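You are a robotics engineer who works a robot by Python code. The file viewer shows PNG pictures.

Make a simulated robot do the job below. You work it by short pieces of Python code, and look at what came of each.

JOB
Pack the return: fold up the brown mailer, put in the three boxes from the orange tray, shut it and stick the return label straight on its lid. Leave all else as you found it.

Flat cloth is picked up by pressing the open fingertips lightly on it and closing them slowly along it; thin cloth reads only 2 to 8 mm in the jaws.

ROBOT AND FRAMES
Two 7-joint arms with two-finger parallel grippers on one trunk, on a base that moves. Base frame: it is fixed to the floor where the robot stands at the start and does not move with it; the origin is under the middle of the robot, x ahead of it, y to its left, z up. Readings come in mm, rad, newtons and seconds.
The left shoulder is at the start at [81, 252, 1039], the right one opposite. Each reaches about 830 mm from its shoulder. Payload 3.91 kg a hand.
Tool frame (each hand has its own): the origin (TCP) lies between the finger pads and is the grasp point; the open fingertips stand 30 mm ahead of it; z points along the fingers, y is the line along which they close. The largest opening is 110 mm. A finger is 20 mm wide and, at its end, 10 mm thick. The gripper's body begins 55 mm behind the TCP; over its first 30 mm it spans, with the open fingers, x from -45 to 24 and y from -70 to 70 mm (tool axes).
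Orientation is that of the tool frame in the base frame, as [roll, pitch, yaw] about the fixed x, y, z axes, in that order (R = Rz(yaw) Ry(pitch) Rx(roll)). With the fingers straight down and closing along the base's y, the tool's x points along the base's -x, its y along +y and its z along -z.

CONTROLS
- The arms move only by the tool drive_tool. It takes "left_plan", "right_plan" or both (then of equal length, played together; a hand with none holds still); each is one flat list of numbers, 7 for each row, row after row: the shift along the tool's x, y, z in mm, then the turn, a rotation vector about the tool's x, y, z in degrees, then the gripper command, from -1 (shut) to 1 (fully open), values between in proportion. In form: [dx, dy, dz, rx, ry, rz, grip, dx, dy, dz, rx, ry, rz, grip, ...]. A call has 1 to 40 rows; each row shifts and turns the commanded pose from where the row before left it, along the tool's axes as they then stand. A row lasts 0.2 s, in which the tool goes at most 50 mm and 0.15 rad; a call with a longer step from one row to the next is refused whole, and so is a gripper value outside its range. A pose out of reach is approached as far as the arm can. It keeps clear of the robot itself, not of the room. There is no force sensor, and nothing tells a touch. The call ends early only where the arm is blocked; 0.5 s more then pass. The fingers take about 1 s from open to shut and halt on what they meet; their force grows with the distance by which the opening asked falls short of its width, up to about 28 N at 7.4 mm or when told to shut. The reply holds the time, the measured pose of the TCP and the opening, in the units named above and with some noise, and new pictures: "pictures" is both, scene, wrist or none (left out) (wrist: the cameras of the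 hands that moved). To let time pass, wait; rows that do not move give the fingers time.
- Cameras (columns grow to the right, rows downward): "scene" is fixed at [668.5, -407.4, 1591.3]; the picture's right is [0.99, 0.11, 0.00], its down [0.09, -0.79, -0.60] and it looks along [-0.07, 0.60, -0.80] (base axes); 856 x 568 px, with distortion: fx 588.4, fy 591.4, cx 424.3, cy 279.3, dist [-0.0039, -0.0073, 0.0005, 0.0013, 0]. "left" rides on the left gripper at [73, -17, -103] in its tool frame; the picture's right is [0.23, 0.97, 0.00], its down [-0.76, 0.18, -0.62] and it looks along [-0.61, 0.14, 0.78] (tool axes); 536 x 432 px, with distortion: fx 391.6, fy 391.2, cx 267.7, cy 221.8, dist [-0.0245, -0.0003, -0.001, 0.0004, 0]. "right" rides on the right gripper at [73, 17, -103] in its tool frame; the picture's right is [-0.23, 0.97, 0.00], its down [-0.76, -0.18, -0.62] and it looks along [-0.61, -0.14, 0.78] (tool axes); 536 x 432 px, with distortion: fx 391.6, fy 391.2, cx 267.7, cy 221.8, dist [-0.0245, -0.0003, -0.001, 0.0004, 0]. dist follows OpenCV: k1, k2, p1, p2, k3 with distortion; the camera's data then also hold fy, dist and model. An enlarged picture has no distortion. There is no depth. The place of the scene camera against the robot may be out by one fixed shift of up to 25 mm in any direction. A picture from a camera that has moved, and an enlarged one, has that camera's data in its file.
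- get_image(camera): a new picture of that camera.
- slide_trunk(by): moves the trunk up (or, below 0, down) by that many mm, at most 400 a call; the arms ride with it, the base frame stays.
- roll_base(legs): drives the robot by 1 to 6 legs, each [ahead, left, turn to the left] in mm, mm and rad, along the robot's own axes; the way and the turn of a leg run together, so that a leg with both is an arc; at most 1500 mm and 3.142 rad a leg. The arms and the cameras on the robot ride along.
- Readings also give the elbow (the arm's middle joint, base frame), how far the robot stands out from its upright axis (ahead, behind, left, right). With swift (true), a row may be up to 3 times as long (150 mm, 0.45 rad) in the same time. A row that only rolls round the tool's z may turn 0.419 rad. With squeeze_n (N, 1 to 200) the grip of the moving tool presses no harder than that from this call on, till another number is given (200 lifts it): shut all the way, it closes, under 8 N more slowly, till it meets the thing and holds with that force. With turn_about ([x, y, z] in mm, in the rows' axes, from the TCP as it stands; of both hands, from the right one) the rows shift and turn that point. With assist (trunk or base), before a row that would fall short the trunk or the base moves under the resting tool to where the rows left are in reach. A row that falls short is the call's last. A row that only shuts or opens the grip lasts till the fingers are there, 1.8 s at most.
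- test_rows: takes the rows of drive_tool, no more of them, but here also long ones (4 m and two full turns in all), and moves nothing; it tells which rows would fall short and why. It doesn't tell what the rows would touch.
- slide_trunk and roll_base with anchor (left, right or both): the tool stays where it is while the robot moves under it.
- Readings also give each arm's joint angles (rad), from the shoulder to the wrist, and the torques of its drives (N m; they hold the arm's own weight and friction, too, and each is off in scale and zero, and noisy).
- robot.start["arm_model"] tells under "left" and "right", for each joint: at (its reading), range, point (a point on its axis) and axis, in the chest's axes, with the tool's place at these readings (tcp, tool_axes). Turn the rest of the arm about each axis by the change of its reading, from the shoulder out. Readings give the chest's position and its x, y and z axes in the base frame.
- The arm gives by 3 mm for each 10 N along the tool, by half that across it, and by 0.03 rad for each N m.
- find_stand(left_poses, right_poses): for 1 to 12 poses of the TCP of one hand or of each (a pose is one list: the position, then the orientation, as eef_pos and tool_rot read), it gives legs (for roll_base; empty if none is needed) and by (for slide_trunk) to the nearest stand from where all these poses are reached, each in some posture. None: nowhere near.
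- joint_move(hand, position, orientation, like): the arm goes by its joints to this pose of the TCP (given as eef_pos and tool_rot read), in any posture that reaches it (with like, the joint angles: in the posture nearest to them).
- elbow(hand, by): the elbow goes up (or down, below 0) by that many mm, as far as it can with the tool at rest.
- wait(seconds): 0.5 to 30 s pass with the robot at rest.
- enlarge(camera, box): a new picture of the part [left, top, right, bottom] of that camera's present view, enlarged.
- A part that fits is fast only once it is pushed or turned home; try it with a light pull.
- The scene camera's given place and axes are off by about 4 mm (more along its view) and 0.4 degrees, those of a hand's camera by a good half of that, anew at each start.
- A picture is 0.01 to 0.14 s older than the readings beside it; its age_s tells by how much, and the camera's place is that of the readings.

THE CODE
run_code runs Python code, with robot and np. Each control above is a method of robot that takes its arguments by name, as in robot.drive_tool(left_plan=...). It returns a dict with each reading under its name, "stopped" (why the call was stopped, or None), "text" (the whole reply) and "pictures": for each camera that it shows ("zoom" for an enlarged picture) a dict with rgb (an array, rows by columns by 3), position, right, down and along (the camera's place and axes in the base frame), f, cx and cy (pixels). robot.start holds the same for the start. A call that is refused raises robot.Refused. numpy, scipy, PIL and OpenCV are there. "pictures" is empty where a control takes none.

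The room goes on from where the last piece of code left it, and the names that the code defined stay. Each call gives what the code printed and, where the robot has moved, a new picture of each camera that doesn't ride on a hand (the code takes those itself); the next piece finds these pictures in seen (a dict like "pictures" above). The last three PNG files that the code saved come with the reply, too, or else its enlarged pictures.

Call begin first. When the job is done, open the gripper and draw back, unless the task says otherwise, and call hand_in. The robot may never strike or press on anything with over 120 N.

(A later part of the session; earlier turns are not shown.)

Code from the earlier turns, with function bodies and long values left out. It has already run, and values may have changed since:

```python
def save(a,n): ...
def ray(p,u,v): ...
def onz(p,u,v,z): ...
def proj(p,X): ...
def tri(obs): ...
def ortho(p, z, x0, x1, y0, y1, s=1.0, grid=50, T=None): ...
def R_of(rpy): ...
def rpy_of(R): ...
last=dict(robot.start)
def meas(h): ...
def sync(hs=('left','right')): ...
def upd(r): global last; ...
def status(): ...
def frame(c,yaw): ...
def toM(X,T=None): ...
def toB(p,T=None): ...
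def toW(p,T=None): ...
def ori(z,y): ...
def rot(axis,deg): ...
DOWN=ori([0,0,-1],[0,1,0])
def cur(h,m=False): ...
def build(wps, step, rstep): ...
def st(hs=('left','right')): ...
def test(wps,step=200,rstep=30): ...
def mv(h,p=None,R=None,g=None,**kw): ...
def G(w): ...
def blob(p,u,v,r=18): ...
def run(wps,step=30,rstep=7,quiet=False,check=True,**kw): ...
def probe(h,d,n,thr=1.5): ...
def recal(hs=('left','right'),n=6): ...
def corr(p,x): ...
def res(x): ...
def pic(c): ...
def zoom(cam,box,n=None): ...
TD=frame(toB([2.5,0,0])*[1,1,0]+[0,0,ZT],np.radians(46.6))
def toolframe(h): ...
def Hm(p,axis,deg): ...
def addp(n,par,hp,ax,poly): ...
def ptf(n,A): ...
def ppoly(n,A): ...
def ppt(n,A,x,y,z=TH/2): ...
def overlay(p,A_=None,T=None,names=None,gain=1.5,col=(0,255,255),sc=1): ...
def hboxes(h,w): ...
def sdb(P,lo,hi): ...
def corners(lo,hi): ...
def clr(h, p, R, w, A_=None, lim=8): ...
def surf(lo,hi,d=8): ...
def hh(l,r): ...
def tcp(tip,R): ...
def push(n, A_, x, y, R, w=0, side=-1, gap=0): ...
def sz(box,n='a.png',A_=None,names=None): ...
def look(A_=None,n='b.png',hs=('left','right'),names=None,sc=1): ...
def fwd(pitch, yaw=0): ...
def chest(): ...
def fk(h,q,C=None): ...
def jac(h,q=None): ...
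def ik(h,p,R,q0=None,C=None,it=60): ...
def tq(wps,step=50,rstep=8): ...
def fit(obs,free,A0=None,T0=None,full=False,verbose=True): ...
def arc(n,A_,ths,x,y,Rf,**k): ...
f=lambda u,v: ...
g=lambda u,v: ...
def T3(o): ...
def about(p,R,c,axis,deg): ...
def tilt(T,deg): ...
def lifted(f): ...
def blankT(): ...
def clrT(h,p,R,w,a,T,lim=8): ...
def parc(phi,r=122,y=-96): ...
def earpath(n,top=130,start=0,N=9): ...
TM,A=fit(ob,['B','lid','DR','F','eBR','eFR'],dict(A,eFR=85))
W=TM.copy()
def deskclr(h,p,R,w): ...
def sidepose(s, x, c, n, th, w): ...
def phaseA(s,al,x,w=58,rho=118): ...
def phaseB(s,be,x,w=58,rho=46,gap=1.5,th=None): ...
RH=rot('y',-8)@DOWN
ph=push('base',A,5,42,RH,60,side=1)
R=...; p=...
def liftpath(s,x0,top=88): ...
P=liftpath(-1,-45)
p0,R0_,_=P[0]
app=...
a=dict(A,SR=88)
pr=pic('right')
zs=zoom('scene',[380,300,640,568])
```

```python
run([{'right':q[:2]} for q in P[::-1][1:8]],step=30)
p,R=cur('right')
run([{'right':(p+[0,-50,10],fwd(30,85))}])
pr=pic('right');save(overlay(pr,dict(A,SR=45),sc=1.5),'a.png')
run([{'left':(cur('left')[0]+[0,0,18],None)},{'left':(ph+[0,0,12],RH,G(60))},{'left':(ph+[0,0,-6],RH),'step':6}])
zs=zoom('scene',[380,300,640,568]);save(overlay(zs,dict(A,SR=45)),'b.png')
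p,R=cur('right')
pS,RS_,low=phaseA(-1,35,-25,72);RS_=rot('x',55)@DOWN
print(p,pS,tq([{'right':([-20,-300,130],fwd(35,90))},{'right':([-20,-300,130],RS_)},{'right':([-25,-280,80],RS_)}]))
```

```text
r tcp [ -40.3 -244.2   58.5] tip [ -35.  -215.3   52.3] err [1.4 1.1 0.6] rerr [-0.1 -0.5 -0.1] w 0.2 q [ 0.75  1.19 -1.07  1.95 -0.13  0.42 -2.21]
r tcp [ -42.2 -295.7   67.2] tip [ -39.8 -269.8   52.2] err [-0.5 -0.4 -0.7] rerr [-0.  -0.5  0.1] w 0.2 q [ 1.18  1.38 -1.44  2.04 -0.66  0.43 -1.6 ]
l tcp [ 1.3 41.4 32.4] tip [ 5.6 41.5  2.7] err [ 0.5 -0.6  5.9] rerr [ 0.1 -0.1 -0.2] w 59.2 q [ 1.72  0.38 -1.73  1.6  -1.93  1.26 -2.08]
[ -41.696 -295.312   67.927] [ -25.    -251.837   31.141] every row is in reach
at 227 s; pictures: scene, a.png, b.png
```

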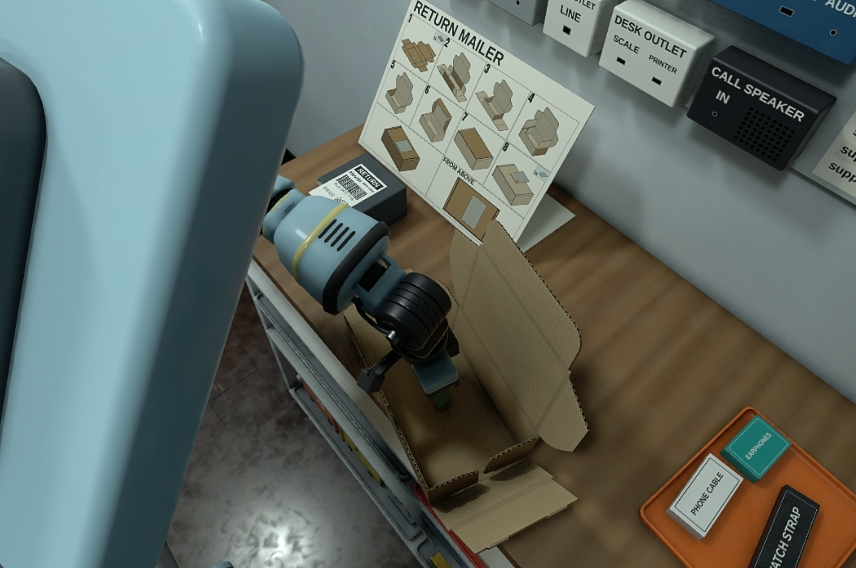

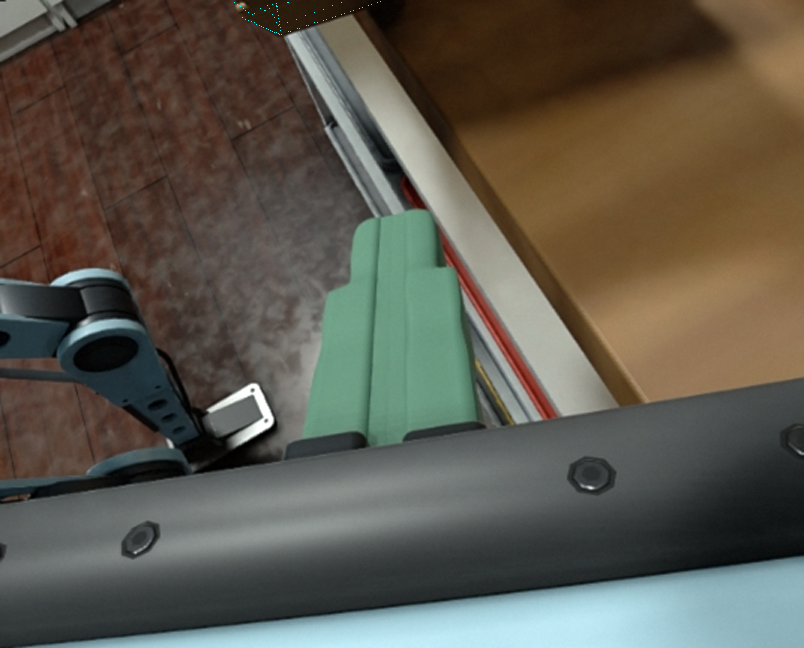

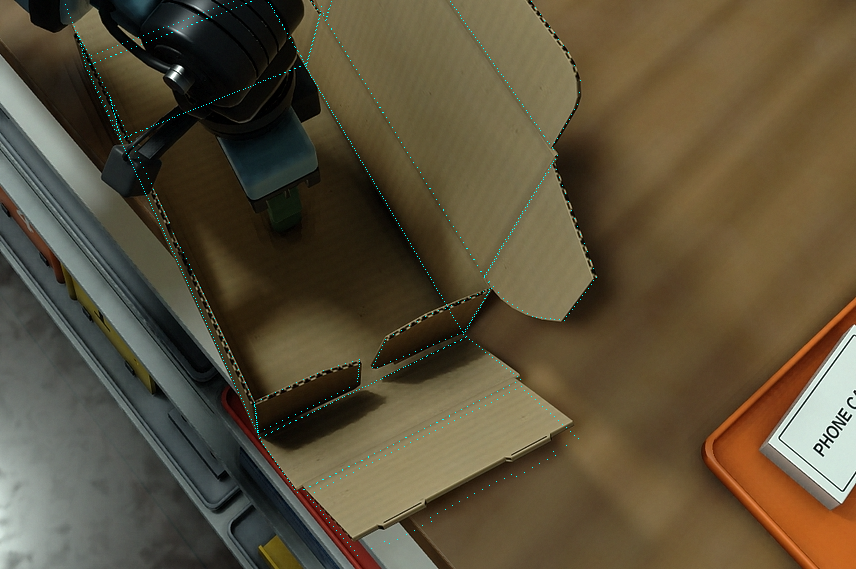

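```python
A.update(SR=46,tR=4,IR=4)
def phaseA(s,al,x,w=72,rho=114,th=55):
    a=np.radians(al);r=np.array([-np.cos(a),np.sin(a)]);n=np.array([-np.sin(a),-np.cos(a)])
    return sidepose(s,x,np.array([0,.75])+rho*r+.75*n,n,th,w)
PA=[phaseA(-1,al,np.interp(al,[40,80],[-35,-25]))[:2] for al in (42,52,62,72,82,90)]
PB=[]
for be in (12,24,36,48,60,70,80,90,100,110):
    p,R,low,th=phaseB(-1,be,-25,w=72,rho=np.interp(be,[0,60,120],[40,46,52]));a=dict(A,SR=90,tR=be/2,IR=be/2)
    PB.append((p,R));print(be,th,p.round(0),low.round(0),clr('right',p,R,72,a,5),hh((ph,RH,60),(p,R,72)))
print(deskclr('right',*PA[0],72),clr('right',*PA[0],72,A,15),clr('right',PA[0][0]+[0,-30,0],PA[0][1],72,A,15))
run([{'right':([-30,-300,130],fwd(35,90))},{'right':([-35,-305,110],RS_,G(72))},{'right':(PA[0][0]+[0,-45,12],RS_)},{'right':PA[0],'step':15}],rstep=8)
run([{'right':q} for q in PA[1:]+PB[:4]],step=25)
a=dict(A,SR=90,tR=24,IR=24)
pr=pic('right');save(overlay(pr,a,sc=1.5),'a.png')
zs=zoom('scene',[380,300,640,568]);save(overlay(zs,a),'b.png')
```

```text
12 55.0 [ -25. -157.   96.] [-38.  50.] {'IR': ('tip+', 1.0)} (91.7, 'body', 'tip+')
24 55.0 [ -25. -147.   95.] [-29.  48.] {'IR': ('tip+', 0.7)} (82.2, 'body', 'tip+')
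36 55.0 [ -25. -133.   99.] [-14.  52.] {'IR': ('tip+', 0.7)} (68.0, 'body', 'tip+')
48 55.0 [ -25. -125.   93.] [-6. 46.] {'IR': ('tip+', 0.8)} (59.5, 'body', 'tip+')
60 51.0 [ -25. -118.   89.] [-3. 42.] {'SR': ('tip-', 2.9), 'IR': ('tip+', 1.5)} (51.7, 'body', 'tip+')
70 46.0 [ -25. -114.   86.] [-2. 39.] {'SR': ('tip-', 2.9), 'IR': ('tip+', 1.3)} (46.2, 'body', 'tip+')
80 41.5 [ -25. -111.   82.] [-3. 35.] {'SR': ('tip-', 3.1), 'IR': ('tip+', 0.8)} (41.9, 'body', 'tip+')
90 39.0 [ -25. -108.   75.] [-2. 29.] {'eFR': ('tip-', 4.9), 'SR': ('tip-', 2.4), 'IR': ('tip+', 0.9)} (39.3, 'body', 'tip+')
100 38.0 [ -25. -107.   67.] [-2. 21.] {'eFR': ('tip-', 4.9), 'SR': ('tip-', 2.4), 'IR': ('tip+', 1.6)} (40.2, 'body', 'tip+')
110 39.0 [ -25. -108.   57.] [-2. 11.] {'SR': ('tip-', 2.9), 'IR': ('tip+', 1.5), 'desk': ('tip-', 4.1)} (44.6, 'body', 'tip+')
(19.3, 'tip-') {'IR': ('tip+', 13.1), 'desk': ('tip-', 1.5)} {'desk': ('tip-', 1.5)}
r tcp [ -33.6 -251.1   57.6] tip [ -33.5 -226.4   40.5] err [ 0.9 -0.5  0.8] rerr [ 0.2 -0.2 -0. ] w 72.1 q [ 1.26  1.23 -1.45  2.   -1.05  0.48 -2.78]
r tcp [ -25.5 -125.3   93.7] tip [ -25.3 -100.6   76.7] err [-0.5 -0.5  0.5] rerr [ 0.4 -0.3 -0.3] w 72.0 q [ 1.51  0.93 -1.59  2.01 -1.57  0.43 -2.07]
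at 234 s; pictures: scene, a.png, b.png
```

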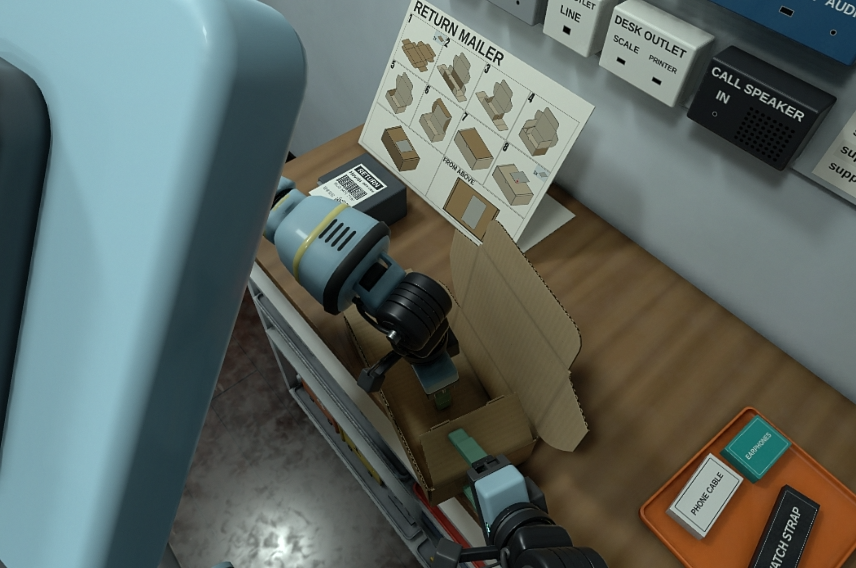

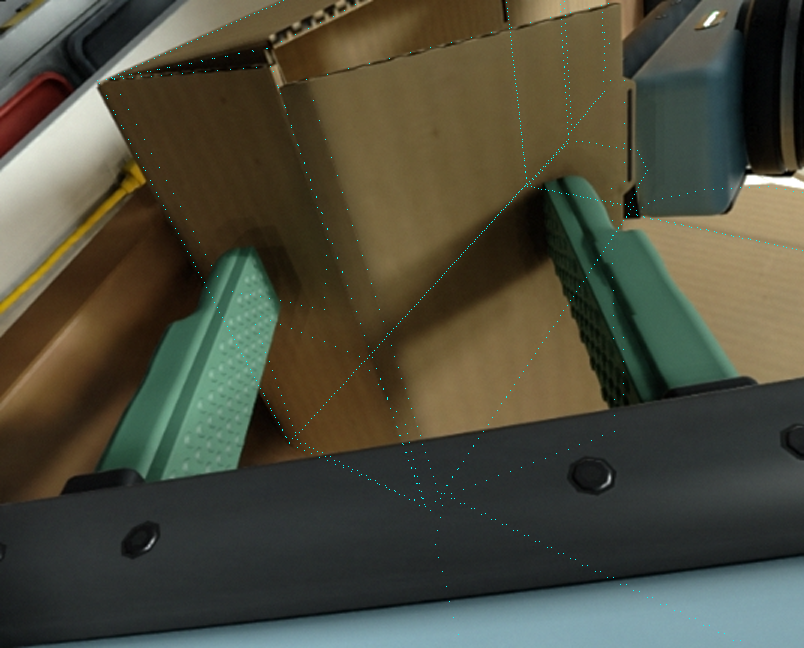

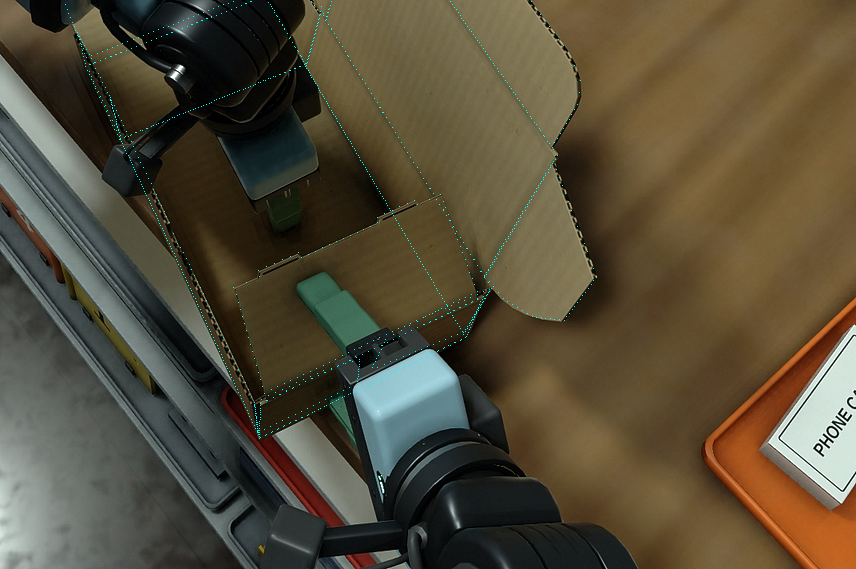

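```python
run([{'right':q} for q in PB[4:8]],step=25)
pr=pic('right');save(overlay(pr,dict(A,SR=90,tR=45,IR=45),sc=1.5),'a.png')
PC=[]
for be,w in ((98,66),(106,60),(114,55),(122,51)):
    p,R,low,th=phaseB(-1,be,-25,w=w,rho=np.interp(be,[0,60,120],[40,46,52]));a=dict(A,SR=90,tR=be/2,IR=be/2)
    PC.append((p,R,G(w)));print(be,th,p.round(0),low.round(0),clr('right',p,R,w,a,5),hh((ph,RH,60),(p,R,w)))
run([{'right':q,'n':2} for q in PC],step=25);st(['left'])
a=dict(A,SR=90,tR=61,IR=61)
pr=pic('right');save(overlay(pr,a,sc=1.5),'b.png')
zs=zoom('scene',[380,300,640,568]);save(overlay(zs,a),'c.png')
```

```text
r tcp [ -24.8 -109.2   76.7] tip [-24.8 -90.4  53.4] err [ 0.2 -1.   1.7] rerr [-0.1 -0.3  0.1] w 72.3 q [ 1.64  0.78 -1.67  1.98 -1.83  0.7  -1.72]
98 30.5 [ -25. -104.   76.] [-3. 34.] {'SR': ('tip-', 2.6), 'IR': ('tip+', 1.5)} (39.2, 'body', 'tip+')
106 20.0 [-25. -99.  78.] [-2. 39.] {'SR': ('tip-', 2.8), 'IR': ('tip+', 1.6)} (41.8, 'body', 'tip+')
114 2.0 [-25. -91.  81.] [-2. 50.] {'eFR': ('tip-', 4.8), 'SR': ('tip-', 2.3), 'tR': ('tip-', 2.9), 'IR': ('tip+', 1.1)} (23.0, 'body', 'body')
122 0.0 [-25. -90.  75.] [-1. 45.] {'eFR': ('tip-', 3.3), 'SR': ('tip-', 0.8), 'tR': ('tip-', 0.8), 'IR': ('tip+', 0.8)} (20.3, 'body', 'body')
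r tcp [-25.5 -91.4  77.7] tip [-25.3 -91.4  47.7] err [-0.5 -1.1  2.5] rerr [ 0.1 -0.3  0. ] w 51.6 q [ 1.87  0.38 -1.79  1.76 -1.71  1.34 -1.5 ]
l tcp [ 1.4 41.4 32.4] tip [ 5.6 41.4  2.7] err [ 0.6 -0.6  5.9] rerr [ 0.1  0.  -0.2] w 59.2 q [ 1.73  0.38 -1.73  1.6  -1.93  1.27 -2.08]
at 237 s; pictures: scene, a.png, b.png, c.png
```

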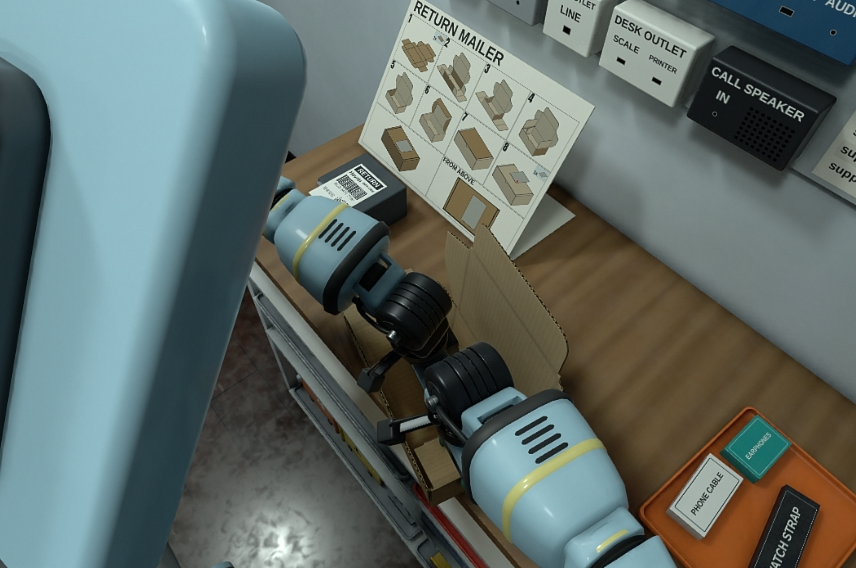

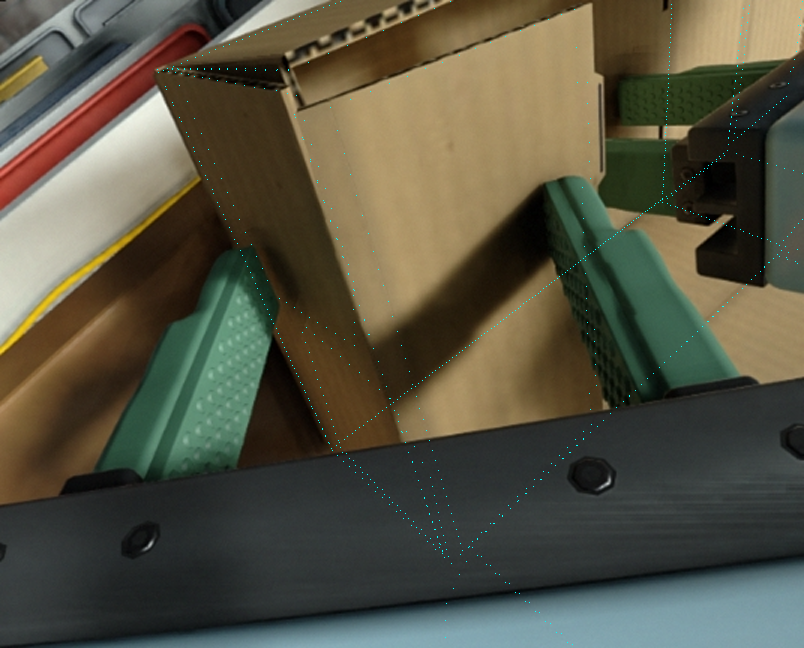

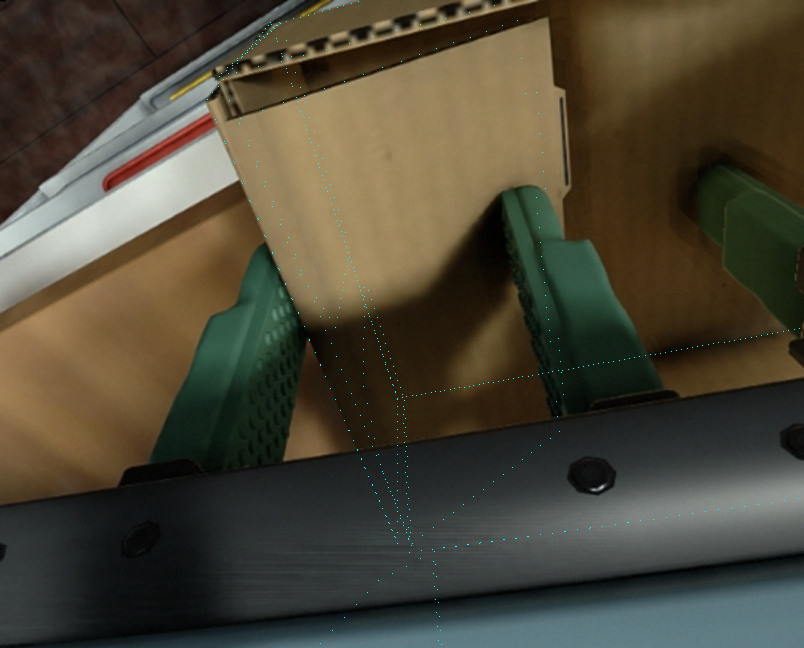

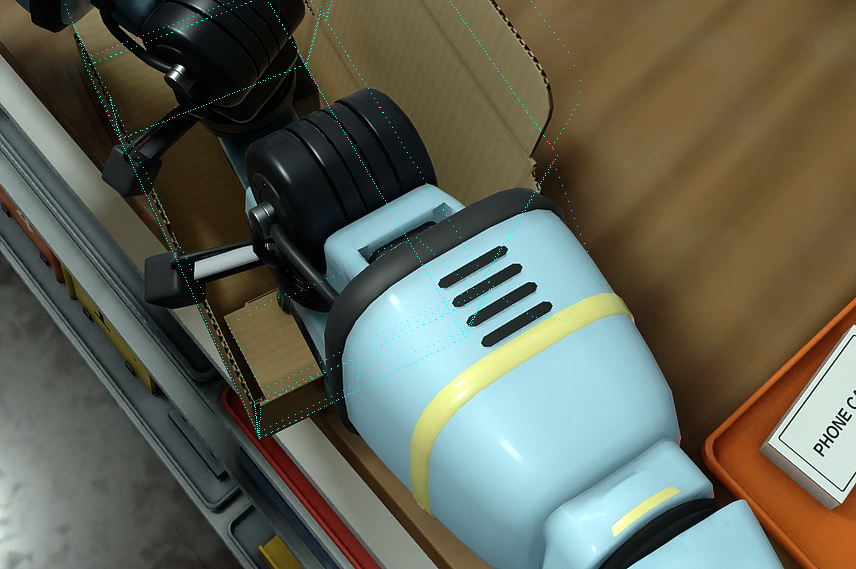

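```python
def pinch(s,x,w,rho=52,off=-1.0):
    ui=w+off;z=69-np.sqrt(rho**2-(ui-7.25)**2)
    return (tcp([x,s*(115-off-w/2),z],DOWN),DOWN,G(w))
run([{'right':pinch(-1,-25,w),'n':2} for w in (46,40,33,26)],step=25)
pr=pic('right');save(overlay(pr,dict(A,SR=90,tR=80,IR=80),sc=1.5),'a.png')
run([{'right':pinch(-1,-25,w),'n':2} for w in (20,15)],step=25);st(['left'])
a=dict(A,SR=90,tR=86,IR=86,B=89)
pr=pic('right');save(overlay(pr,a,sc=1.5),'b.png')
```

```text
r tcp [ -24.7 -103.2   50.8] tip [ -24.6 -103.2   20.8] err [ 0.3 -0.2  0.7] rerr [-0.1 -0.1  0.1] w 26.7 q [ 1.83  0.4  -1.82  1.76 -1.76  1.3  -1.51]
r tcp [ -24.2 -106.2   51.2] tip [ -24.1 -105.5   21.2] err [0.8 2.3 3.8] rerr [ 1.2 -0.2 -0. ] w 21.0 q [ 1.83  0.42 -1.82  1.78 -1.76  1.28 -1.51]
l tcp [ 1.4 41.6 32.4] tip [ 5.7 41.6  2.7] err [ 0.6 -0.4  5.9] rerr [-0.  -0.1 -0.2] w 59.1 q [ 1.73  0.38 -1.73  1.6  -1.93  1.27 -2.08]
at 241 s; pictures: scene, a.png, b.png
```

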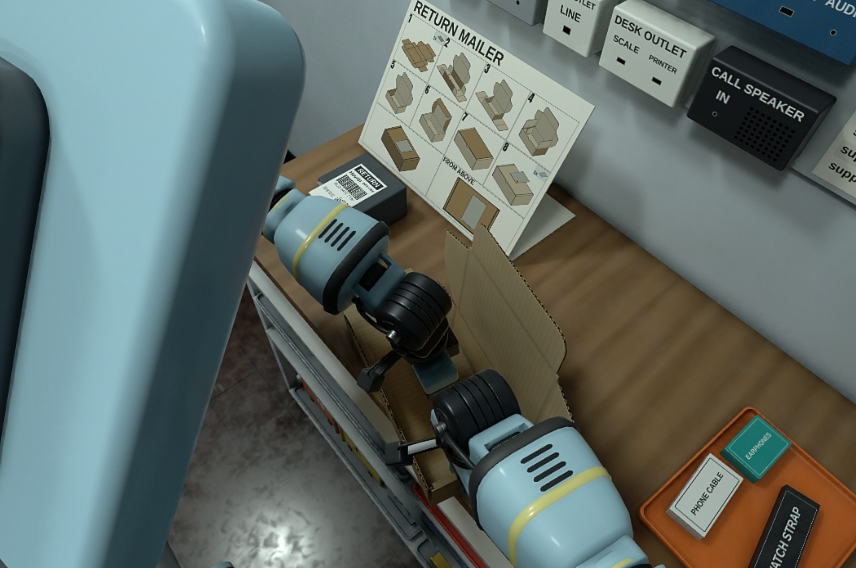

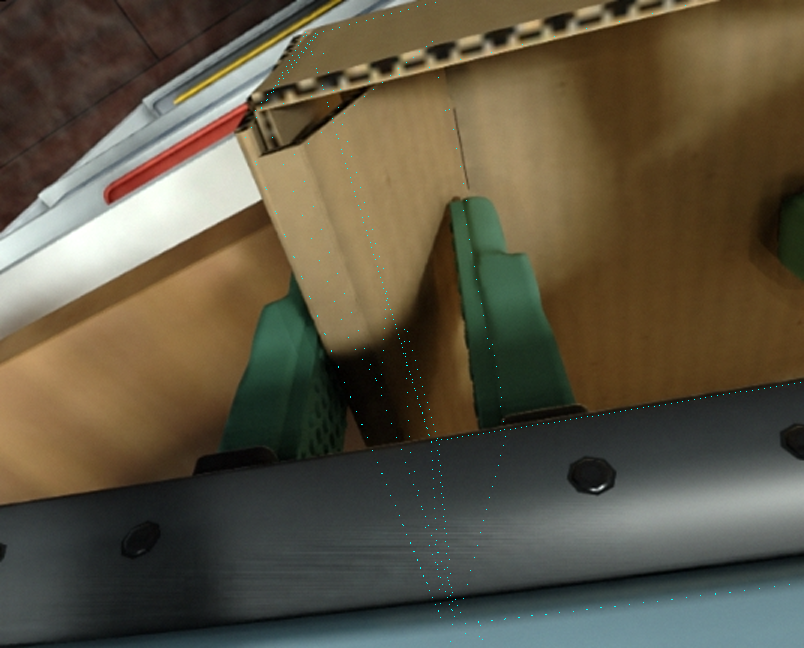

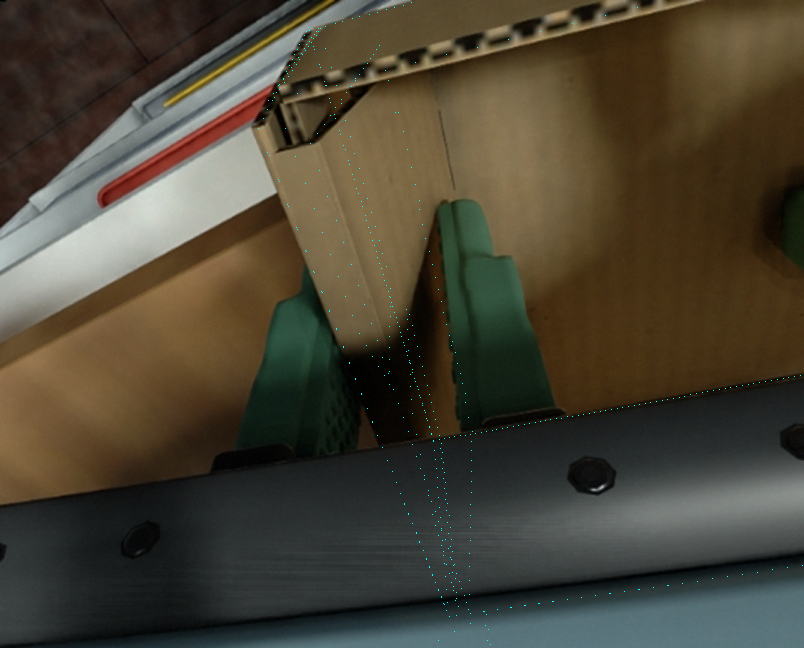

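```python
z1=zoom('right',[150,30,330,175],'a.png')
save(overlay(z1,dict(A,SR=90,tR=90,IR=72,B=89),names=['SR','tR','IR','eFR','F'],sc=2),'a.png')
pl_=pic('left');save(overlay(pl_,dict(A,SR=90,tR=90,IR=72,B=89),sc=1.5),'b.png')
print(last['right_joint torques'])
```

```text
[21.37, 0.77, 3.86, 0.85, 0.32, 1.22, 0.11]
at 241 s; pictures: a.png, b.png
```

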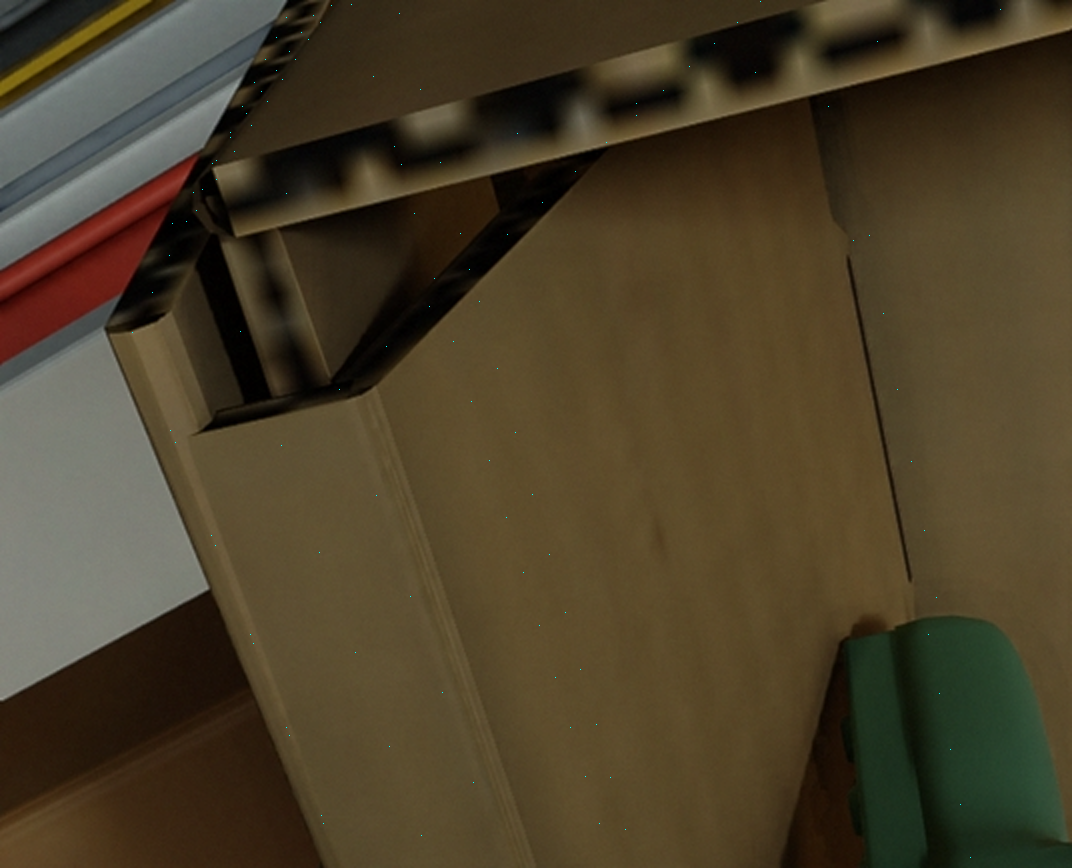

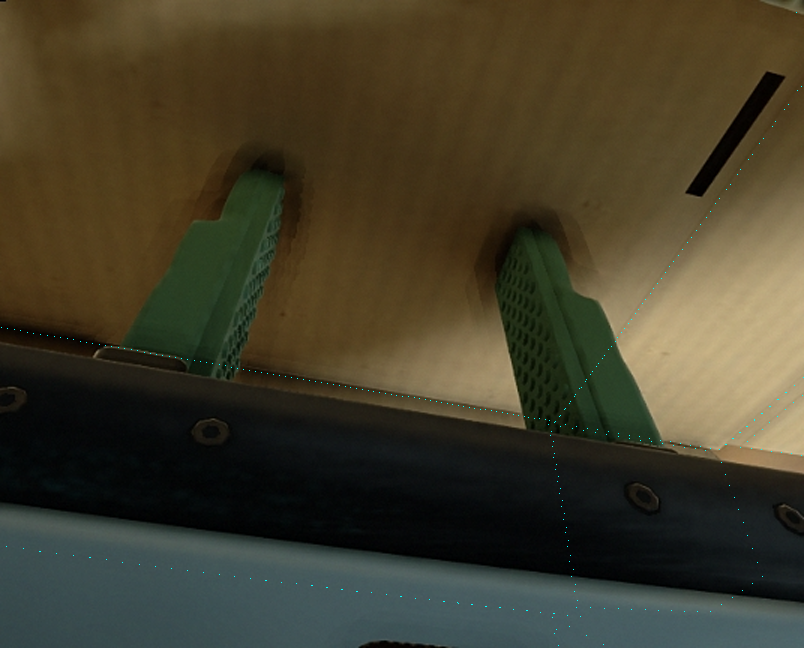

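```python
def pz(s,x,w,z,off=-1.0,wa=None): return (tcp([x,s*(115-off-w/2),z],DOWN),DOWN,G(w if wa is None else wa))
run([{'right':pz(-1,-25,17,23,wa=15),'n':2}])
run([{'right':pz(-1,-25,14,23,wa=9),'n':3}])
pr=pic('right');save(overlay(pr,dict(A,SR=90,tR=90,IR=88,B=89),sc=1.5),'a.png')
z1=zoom('right',[150,30,330,175]);save(overlay(z1,names=[],sc=1.5),'b.png')
```

```text
r tcp [ -24.7 -107.7   52.9] tip [ -24.5 -107.3   22.9] err [ 0.3 -0.2 -0.1] rerr [ 0.7 -0.3 -0. ] w 19.4 q [ 1.83  0.42 -1.82  1.78 -1.76  1.29 -1.51]
r tcp [ -24.9 -109.4   52.9] tip [ -24.7 -109.2   22.9] err [ 0.1 -0.4 -0.1] rerr [ 0.4 -0.3 -0.1] w 12.8 q [ 1.83  0.42 -1.82  1.78 -1.76  1.3  -1.51]
at 243 s; pictures: scene, a.png, b.png
```

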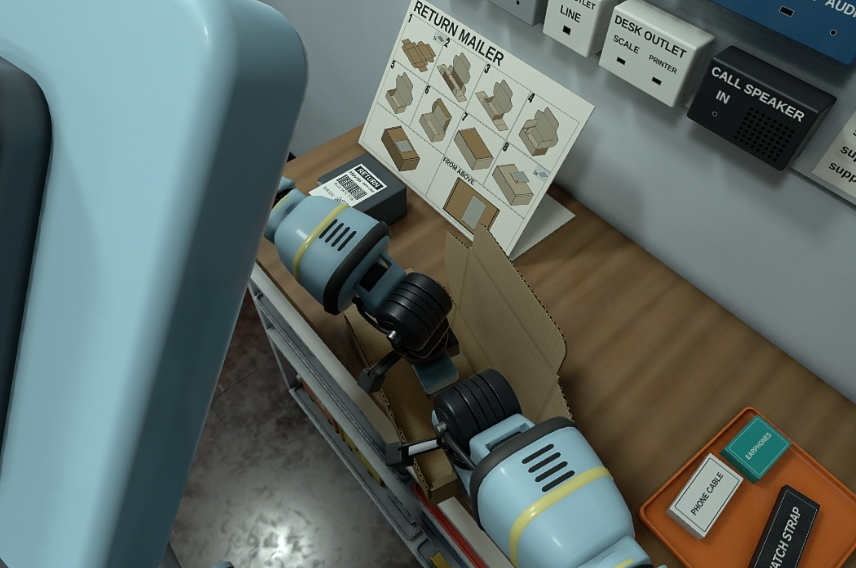

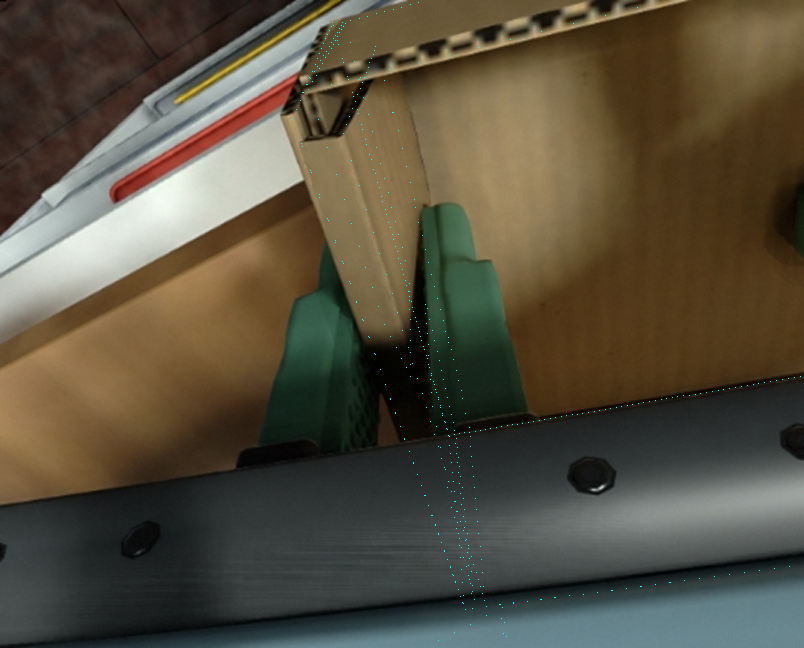

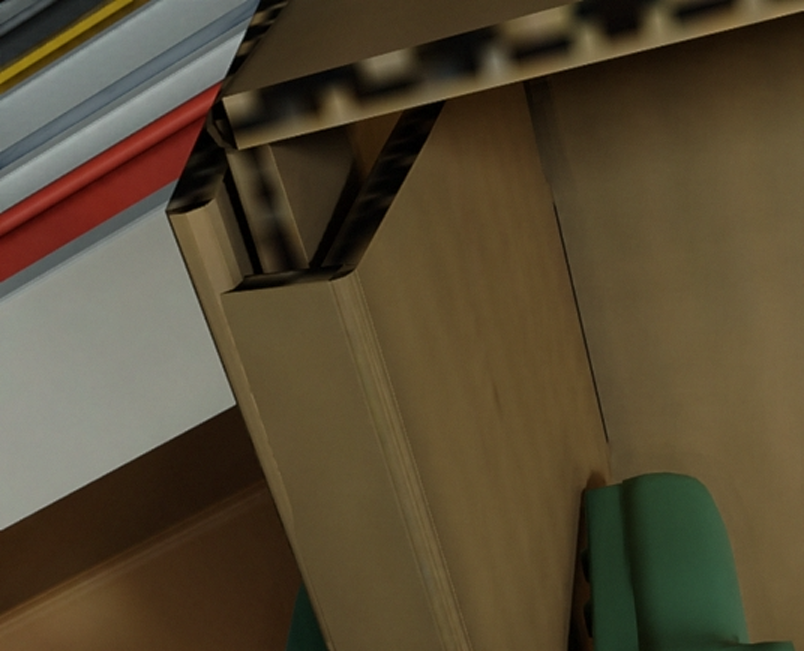

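```python
run([{'right':pz(-1,-25,10,23,wa=4),'n':3}])
run([{'right':pz(-1,-25,8,22,wa=0),'n':3}])
pr=pic('right');save(overlay(pr,dict(A,SR=90,tR=90,IR=90,B=89),sc=1.5),'a.png')
z1=zoom('right',[170,30,330,175]);save(overlay(z1,names=[],sc=1.5),'b.png')
```

```text
r tcp [ -24.2 -110.3   53.4] tip [ -24.2 -110.4   23.4] err [0.8 0.7 0.4] rerr [-0.1 -0.2  0.1] w 8.8 q [ 1.83  0.42 -1.82  1.78 -1.76  1.31 -1.51]
r tcp [ -24.3 -110.4   53.4] tip [ -24.2 -110.4   23.4] err [0.7 1.6 1.4] rerr [ 0.  -0.2  0.1] w 8.8 q [ 1.83  0.42 -1.82  1.78 -1.76  1.31 -1.51]
at 245 s; pictures: scene, a.png, b.png
```

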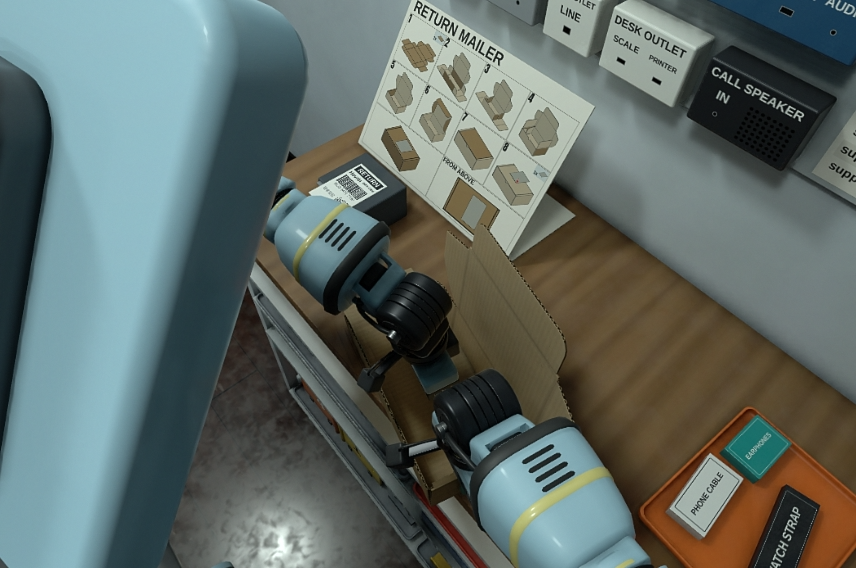

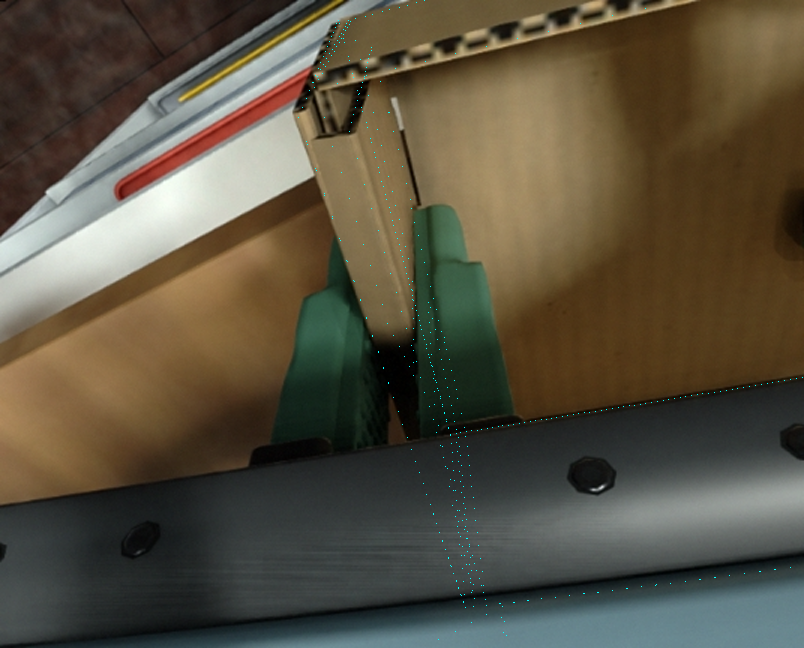

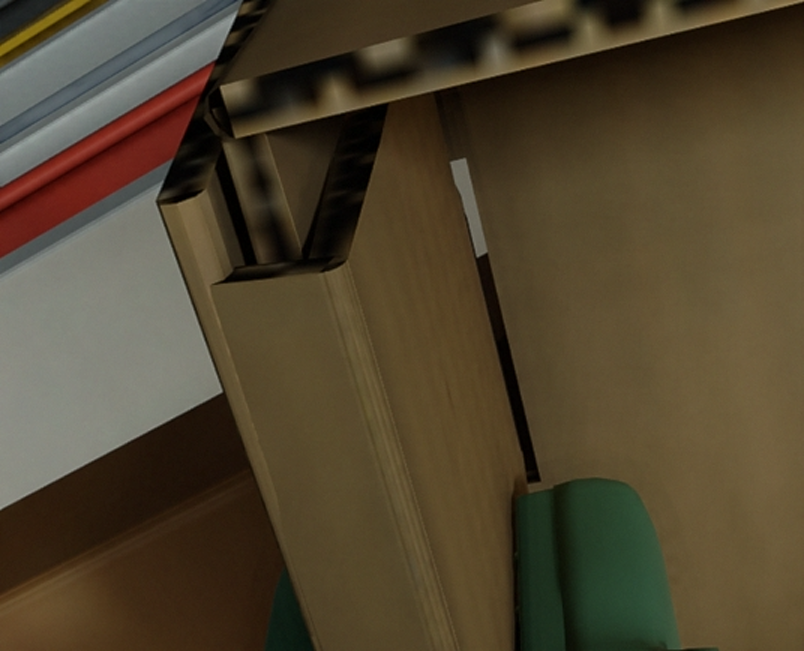

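```python
mv('right',tcp([-25,-110.5,24],DOWN),g=G(22))
upd(robot.wait(seconds=1))
z1=zoom('right',[170,30,330,175]);save(overlay(z1,names=[],sc=1.5),'a.png')
mv('right',g=G(50));upd(robot.wait(seconds=1))
pr=pic('right');save(overlay(pr,dict(A,SR=90,tR=90,IR=90,B=89),sc=1.5),'b.png')
```

```text
r tcp [ -25.6 -111.2   54.3] tip [ -25.5 -111.2   24.3] err [-0.6 -0.7  0.3] rerr [ 0.  -0.3  0.1] w 21.7 q [ 1.83  0.42 -1.82  1.78 -1.76  1.31 -1.51]
r tcp [ -25.2 -110.4   54.8] tip [ -25.  -110.4   24.8] err [-0.2  0.1  0.8] rerr [ 0.  -0.5  0.1] w 49.9 q [ 1.83  0.42 -1.82  1.78 -1.76  1.31 -1.51]
at 248 s; pictures: scene, a.png, b.png
```

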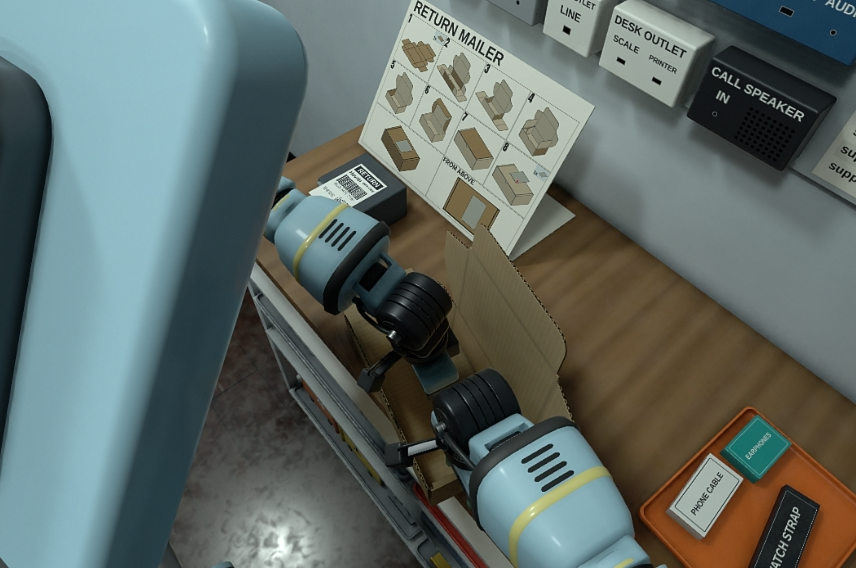

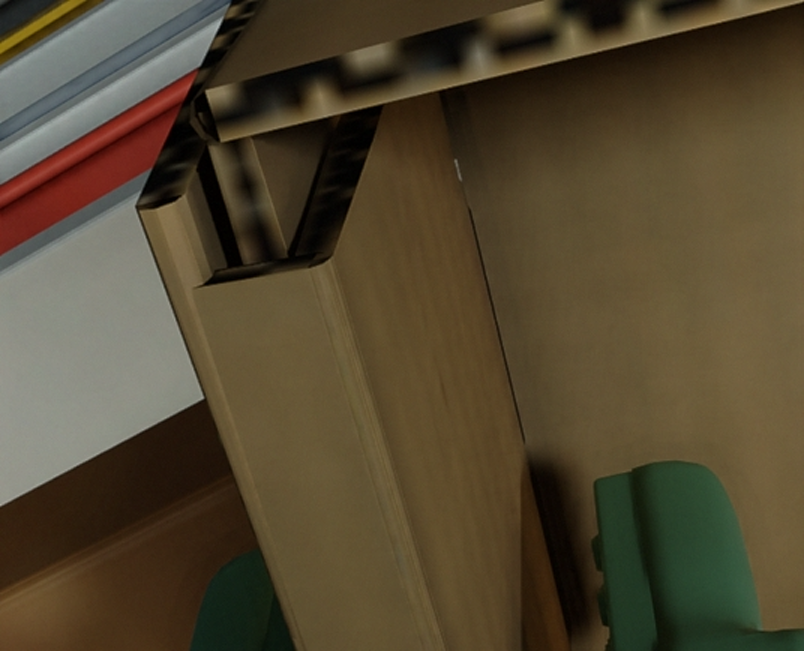

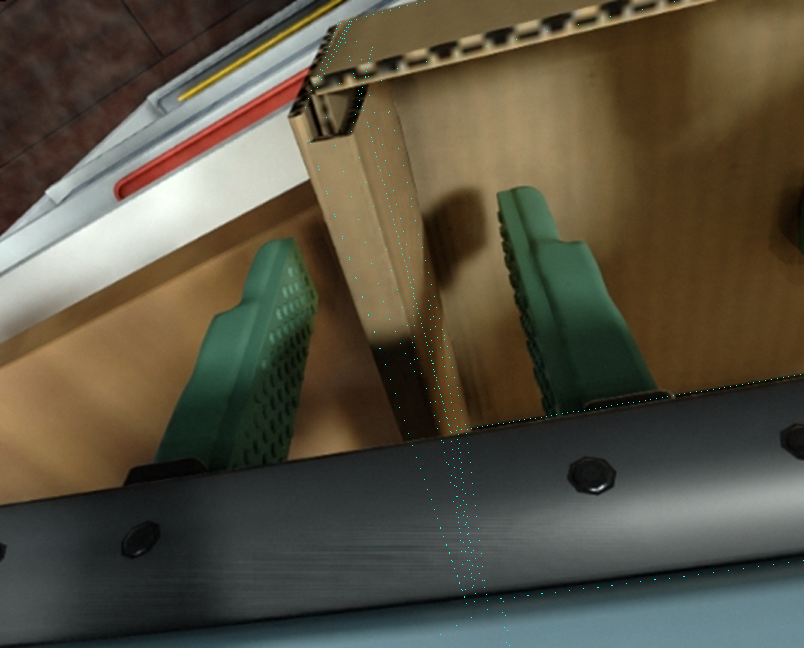

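```python
A.update(SR=89,tR=90,IR=90,B=89,eFR=90,eBR=90)
run([{'left':(cur('left')[0]+[0,0,20],None)},{'left':([-20,60,150],None)},{'left':([-70,230,190],DOWN,-1)}])
run([{'right':(tcp([-15,-111.3,26],DOWN),DOWN,G(24))}]);mv('right',g=-1)
def movebox(h,Tn,lift=1.5,N=8):
    global TM,W
    p,R=cur(h);D=np.linalg.inv(TM)@Tn;yaw=np.degrees(np.arctan2(D[1,0],D[0,0]))
    wp=[{h:(p+[0,0,lift],R)}]+[{h:(rot('z',yaw*k)@p+D[:3,3]*k+[0,0,lift],rot('z',yaw*k)@R)} for k in np.linspace(1/N,1,N)]+[{h:(toB(p,D),D[:3,:3]@R)}]
    run(wp);TM=Tn.copy();W=TM.copy()
movebox('right',TD@frame([66,-30,0],np.radians(14)))
mv('right',g=G(30))
RH=rot('y',-10)@DOWN;ph=push('base',A,0,-15,RH,70,side=1)
run([{'right':(cur('right')[0]+[0,0,70],None)},{'right':([-60,-250,170],RH,G(70))}])
zs=zoom('scene',[320,220,640,520]);save(overlay(zs,A),'a.png')
```

```text
l tcp [-67.7 231.  190.8] tip [-67.6 231.1 160.8] err [2.3 1.  0.8] rerr [ 0.2 -0.1 -0.1] w 0.0 q [ 1.97  0.92 -1.58  1.87 -1.57  1.57 -2.42]
r tcp [ -15.7 -111.6   56.2] tip [ -15.5 -111.6   26.2] err [-0.7 -0.3  0.2] rerr [ 0.  -0.3  0.1] w 23.8 q [ 1.84  0.42 -1.81  1.76 -1.75  1.31 -1.54]
r tcp [ -15.7 -111.5   56.1] tip [ -15.5 -111.4   26.1] err [-0.7 -0.2  0.1] rerr [ 0.  -0.3  0.1] w 8.8 q [ 1.84  0.42 -1.81  1.76 -1.75  1.31 -1.54]
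r tcp [  46.6 -136.8   57.7] tip [  46.7 -136.8   27.7] err [-0.3 -0.1  1.7] rerr [ 0.1 -0.2 -0. ] w 8.8 q [ 1.85  0.46 -1.81  1.59 -1.68  1.28 -2.24]
r tcp [ -15.3 -111.3   57.8] tip [ -15.2 -111.3   27.8] err [-0.3  0.   1.8] rerr [ 0.  -0.2 -0. ] w 29.9 q [ 1.85  0.46 -1.81  1.59 -1.68  1.28 -2.24]
r tcp [ -60.7 -250.4  170.7] tip [ -55.3 -250.3  141.2] err [-0.7 -0.4  0.7] rerr [ 0.  -0.4  0. ] w 69.8 q [ 2.04  0.95 -1.75  1.92 -1.68  1.32 -2.42]
at 259 s; pictures: scene, a.png
```

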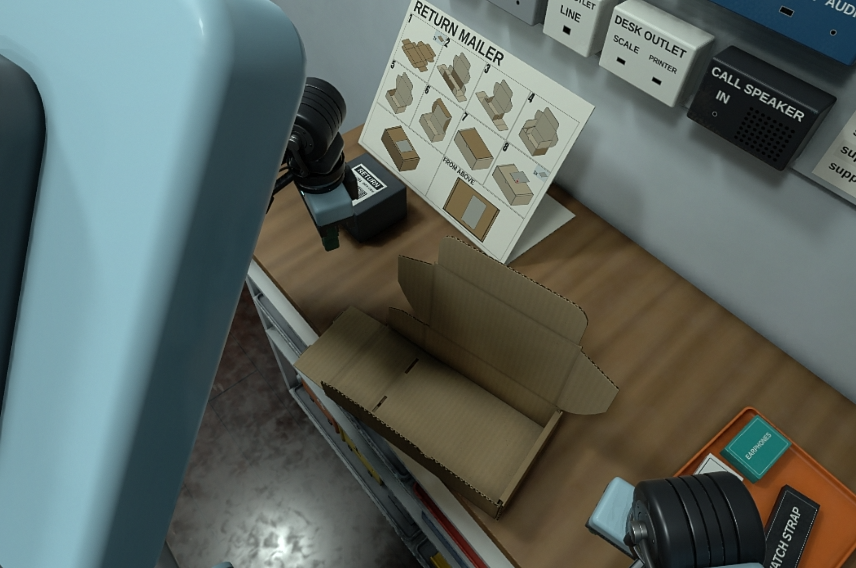

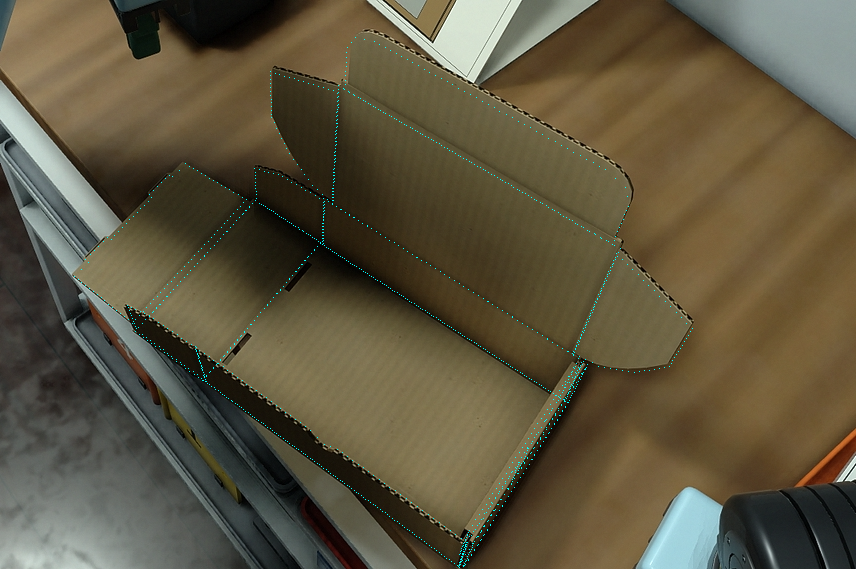

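```python
ob=[(zs,'base',39,108.5,298,277),(zs,'base',-39,108.5,237,347),(zs,'IL',67.8,254.8,184,162),(zs,'IL',-67.8,254.8,73,275),(zs,'eBL',123,181.2,256,166),(zs,'eFL',-123,181.2,126,306),(zs,'DL',257,162.7,274,67),(zs,'DR',257,-162.7,693,323),(zs,'lid',284.5,-104.7,622,242),(zs,'F',-140.6,-112.7,462,543),(zs,'B',142,-112.7,586,360)]
TM,A=fit(ob,['B','lid','DR','F'],A);W=TM.copy()
ph=push('base',A,0,-15,RH,70,side=1)
run([{'right':(ph+[-10,0,110],RH)},{'right':(ph+[0,0,15],RH)},{'right':(ph+[0,0,-5],RH),'step':6}])
def holderclr(h,p,R,w):
    best=(1e9,)
    for b,bx in hboxes(h,w).items():
        P=toW(toB(surf(*bx,6)@R.T+p),TD);d=sdb(P,[124,330,0],[275,460,76]).min();best=min(best,(round(float(d),1),b))
    return best
P=earpath('eBL',136);p0,R0_,_=P[0]
for p,R,t in P[::2]: print(round(t),p.round(0),clr('left',p,R,0,dict(A,eBL=t),10),hh((p,R,0),(ph,RH,70)),holderclr('left',p,R,0))
app=[{'left':([-20,260,170],rot('z',90)@DOWN)},{'left':([40,250,130],fwd(45,-95))},{'left':(p0+[22,40,45],R0_)},{'left':(p0+[20,0,5],R0_)},{'left':(p0+[10,0,0],R0_)}]
for w_ in app: print(clr('left',*w_['left'],0,A,15),holderclr('left',*w_['left'],0))
print(tq(app))
```

```text
dx,dy,yaw,dz,roll,pitch [-1.   0.9 -0.3 -0.  -0.  -0. ] {'B': 85.2, 'lid': 2.3, 'DR': 5.3, 'F': 85.7} res [0.8 1.6 0.4 0.6 0.4 1.6 0.3 0.2 0.5 1.1 2.2]
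r tcp [ -5.9 -15.2  32.8] tip [ -0.5 -15.2   3.3] err [-0.7 -0.2  5.1] rerr [-0.  -0.4  0.2] w 69.8 q [ 1.8   0.26 -1.85  1.6  -1.92  1.19 -1.96]
0 [ 93. 190.  44.] {'eBL': ('tip+', 0.0)} (145.8, 'tip+', 'fin+') (10.8, 'wrist')
34 [ 58. 188.  47.] {'eBL': ('tip+', 0.2)} (129.7, 'tip+', 'fin+') (29.3, 'wrist')
68 [ 28. 166.  49.] {'eBL': ('tip+', 0.8)} (101.2, 'tip+', 'fin+') (78.4, 'wrist')
102 [ 17. 131.  45.] {'eBL': ('tip+', 0.8)} (64.6, 'tip+', 'fin+') (115.7, 'wrist')
136 [ 24. 103.  39.] {'eBL': ('tip-', 0.1)} (40.0, 'tip+', 'fin+') (137.3, 'wrist')
{} (177.5, 'tip-')
{} (92.5, 'body')
{} (26.4, 'mot')
{} (15.1, 'wrist')
{'eBL': ('tip+', 9.8)} (10.2, 'wrist')
every row is in reach
at 263 s; pictures: scene
```

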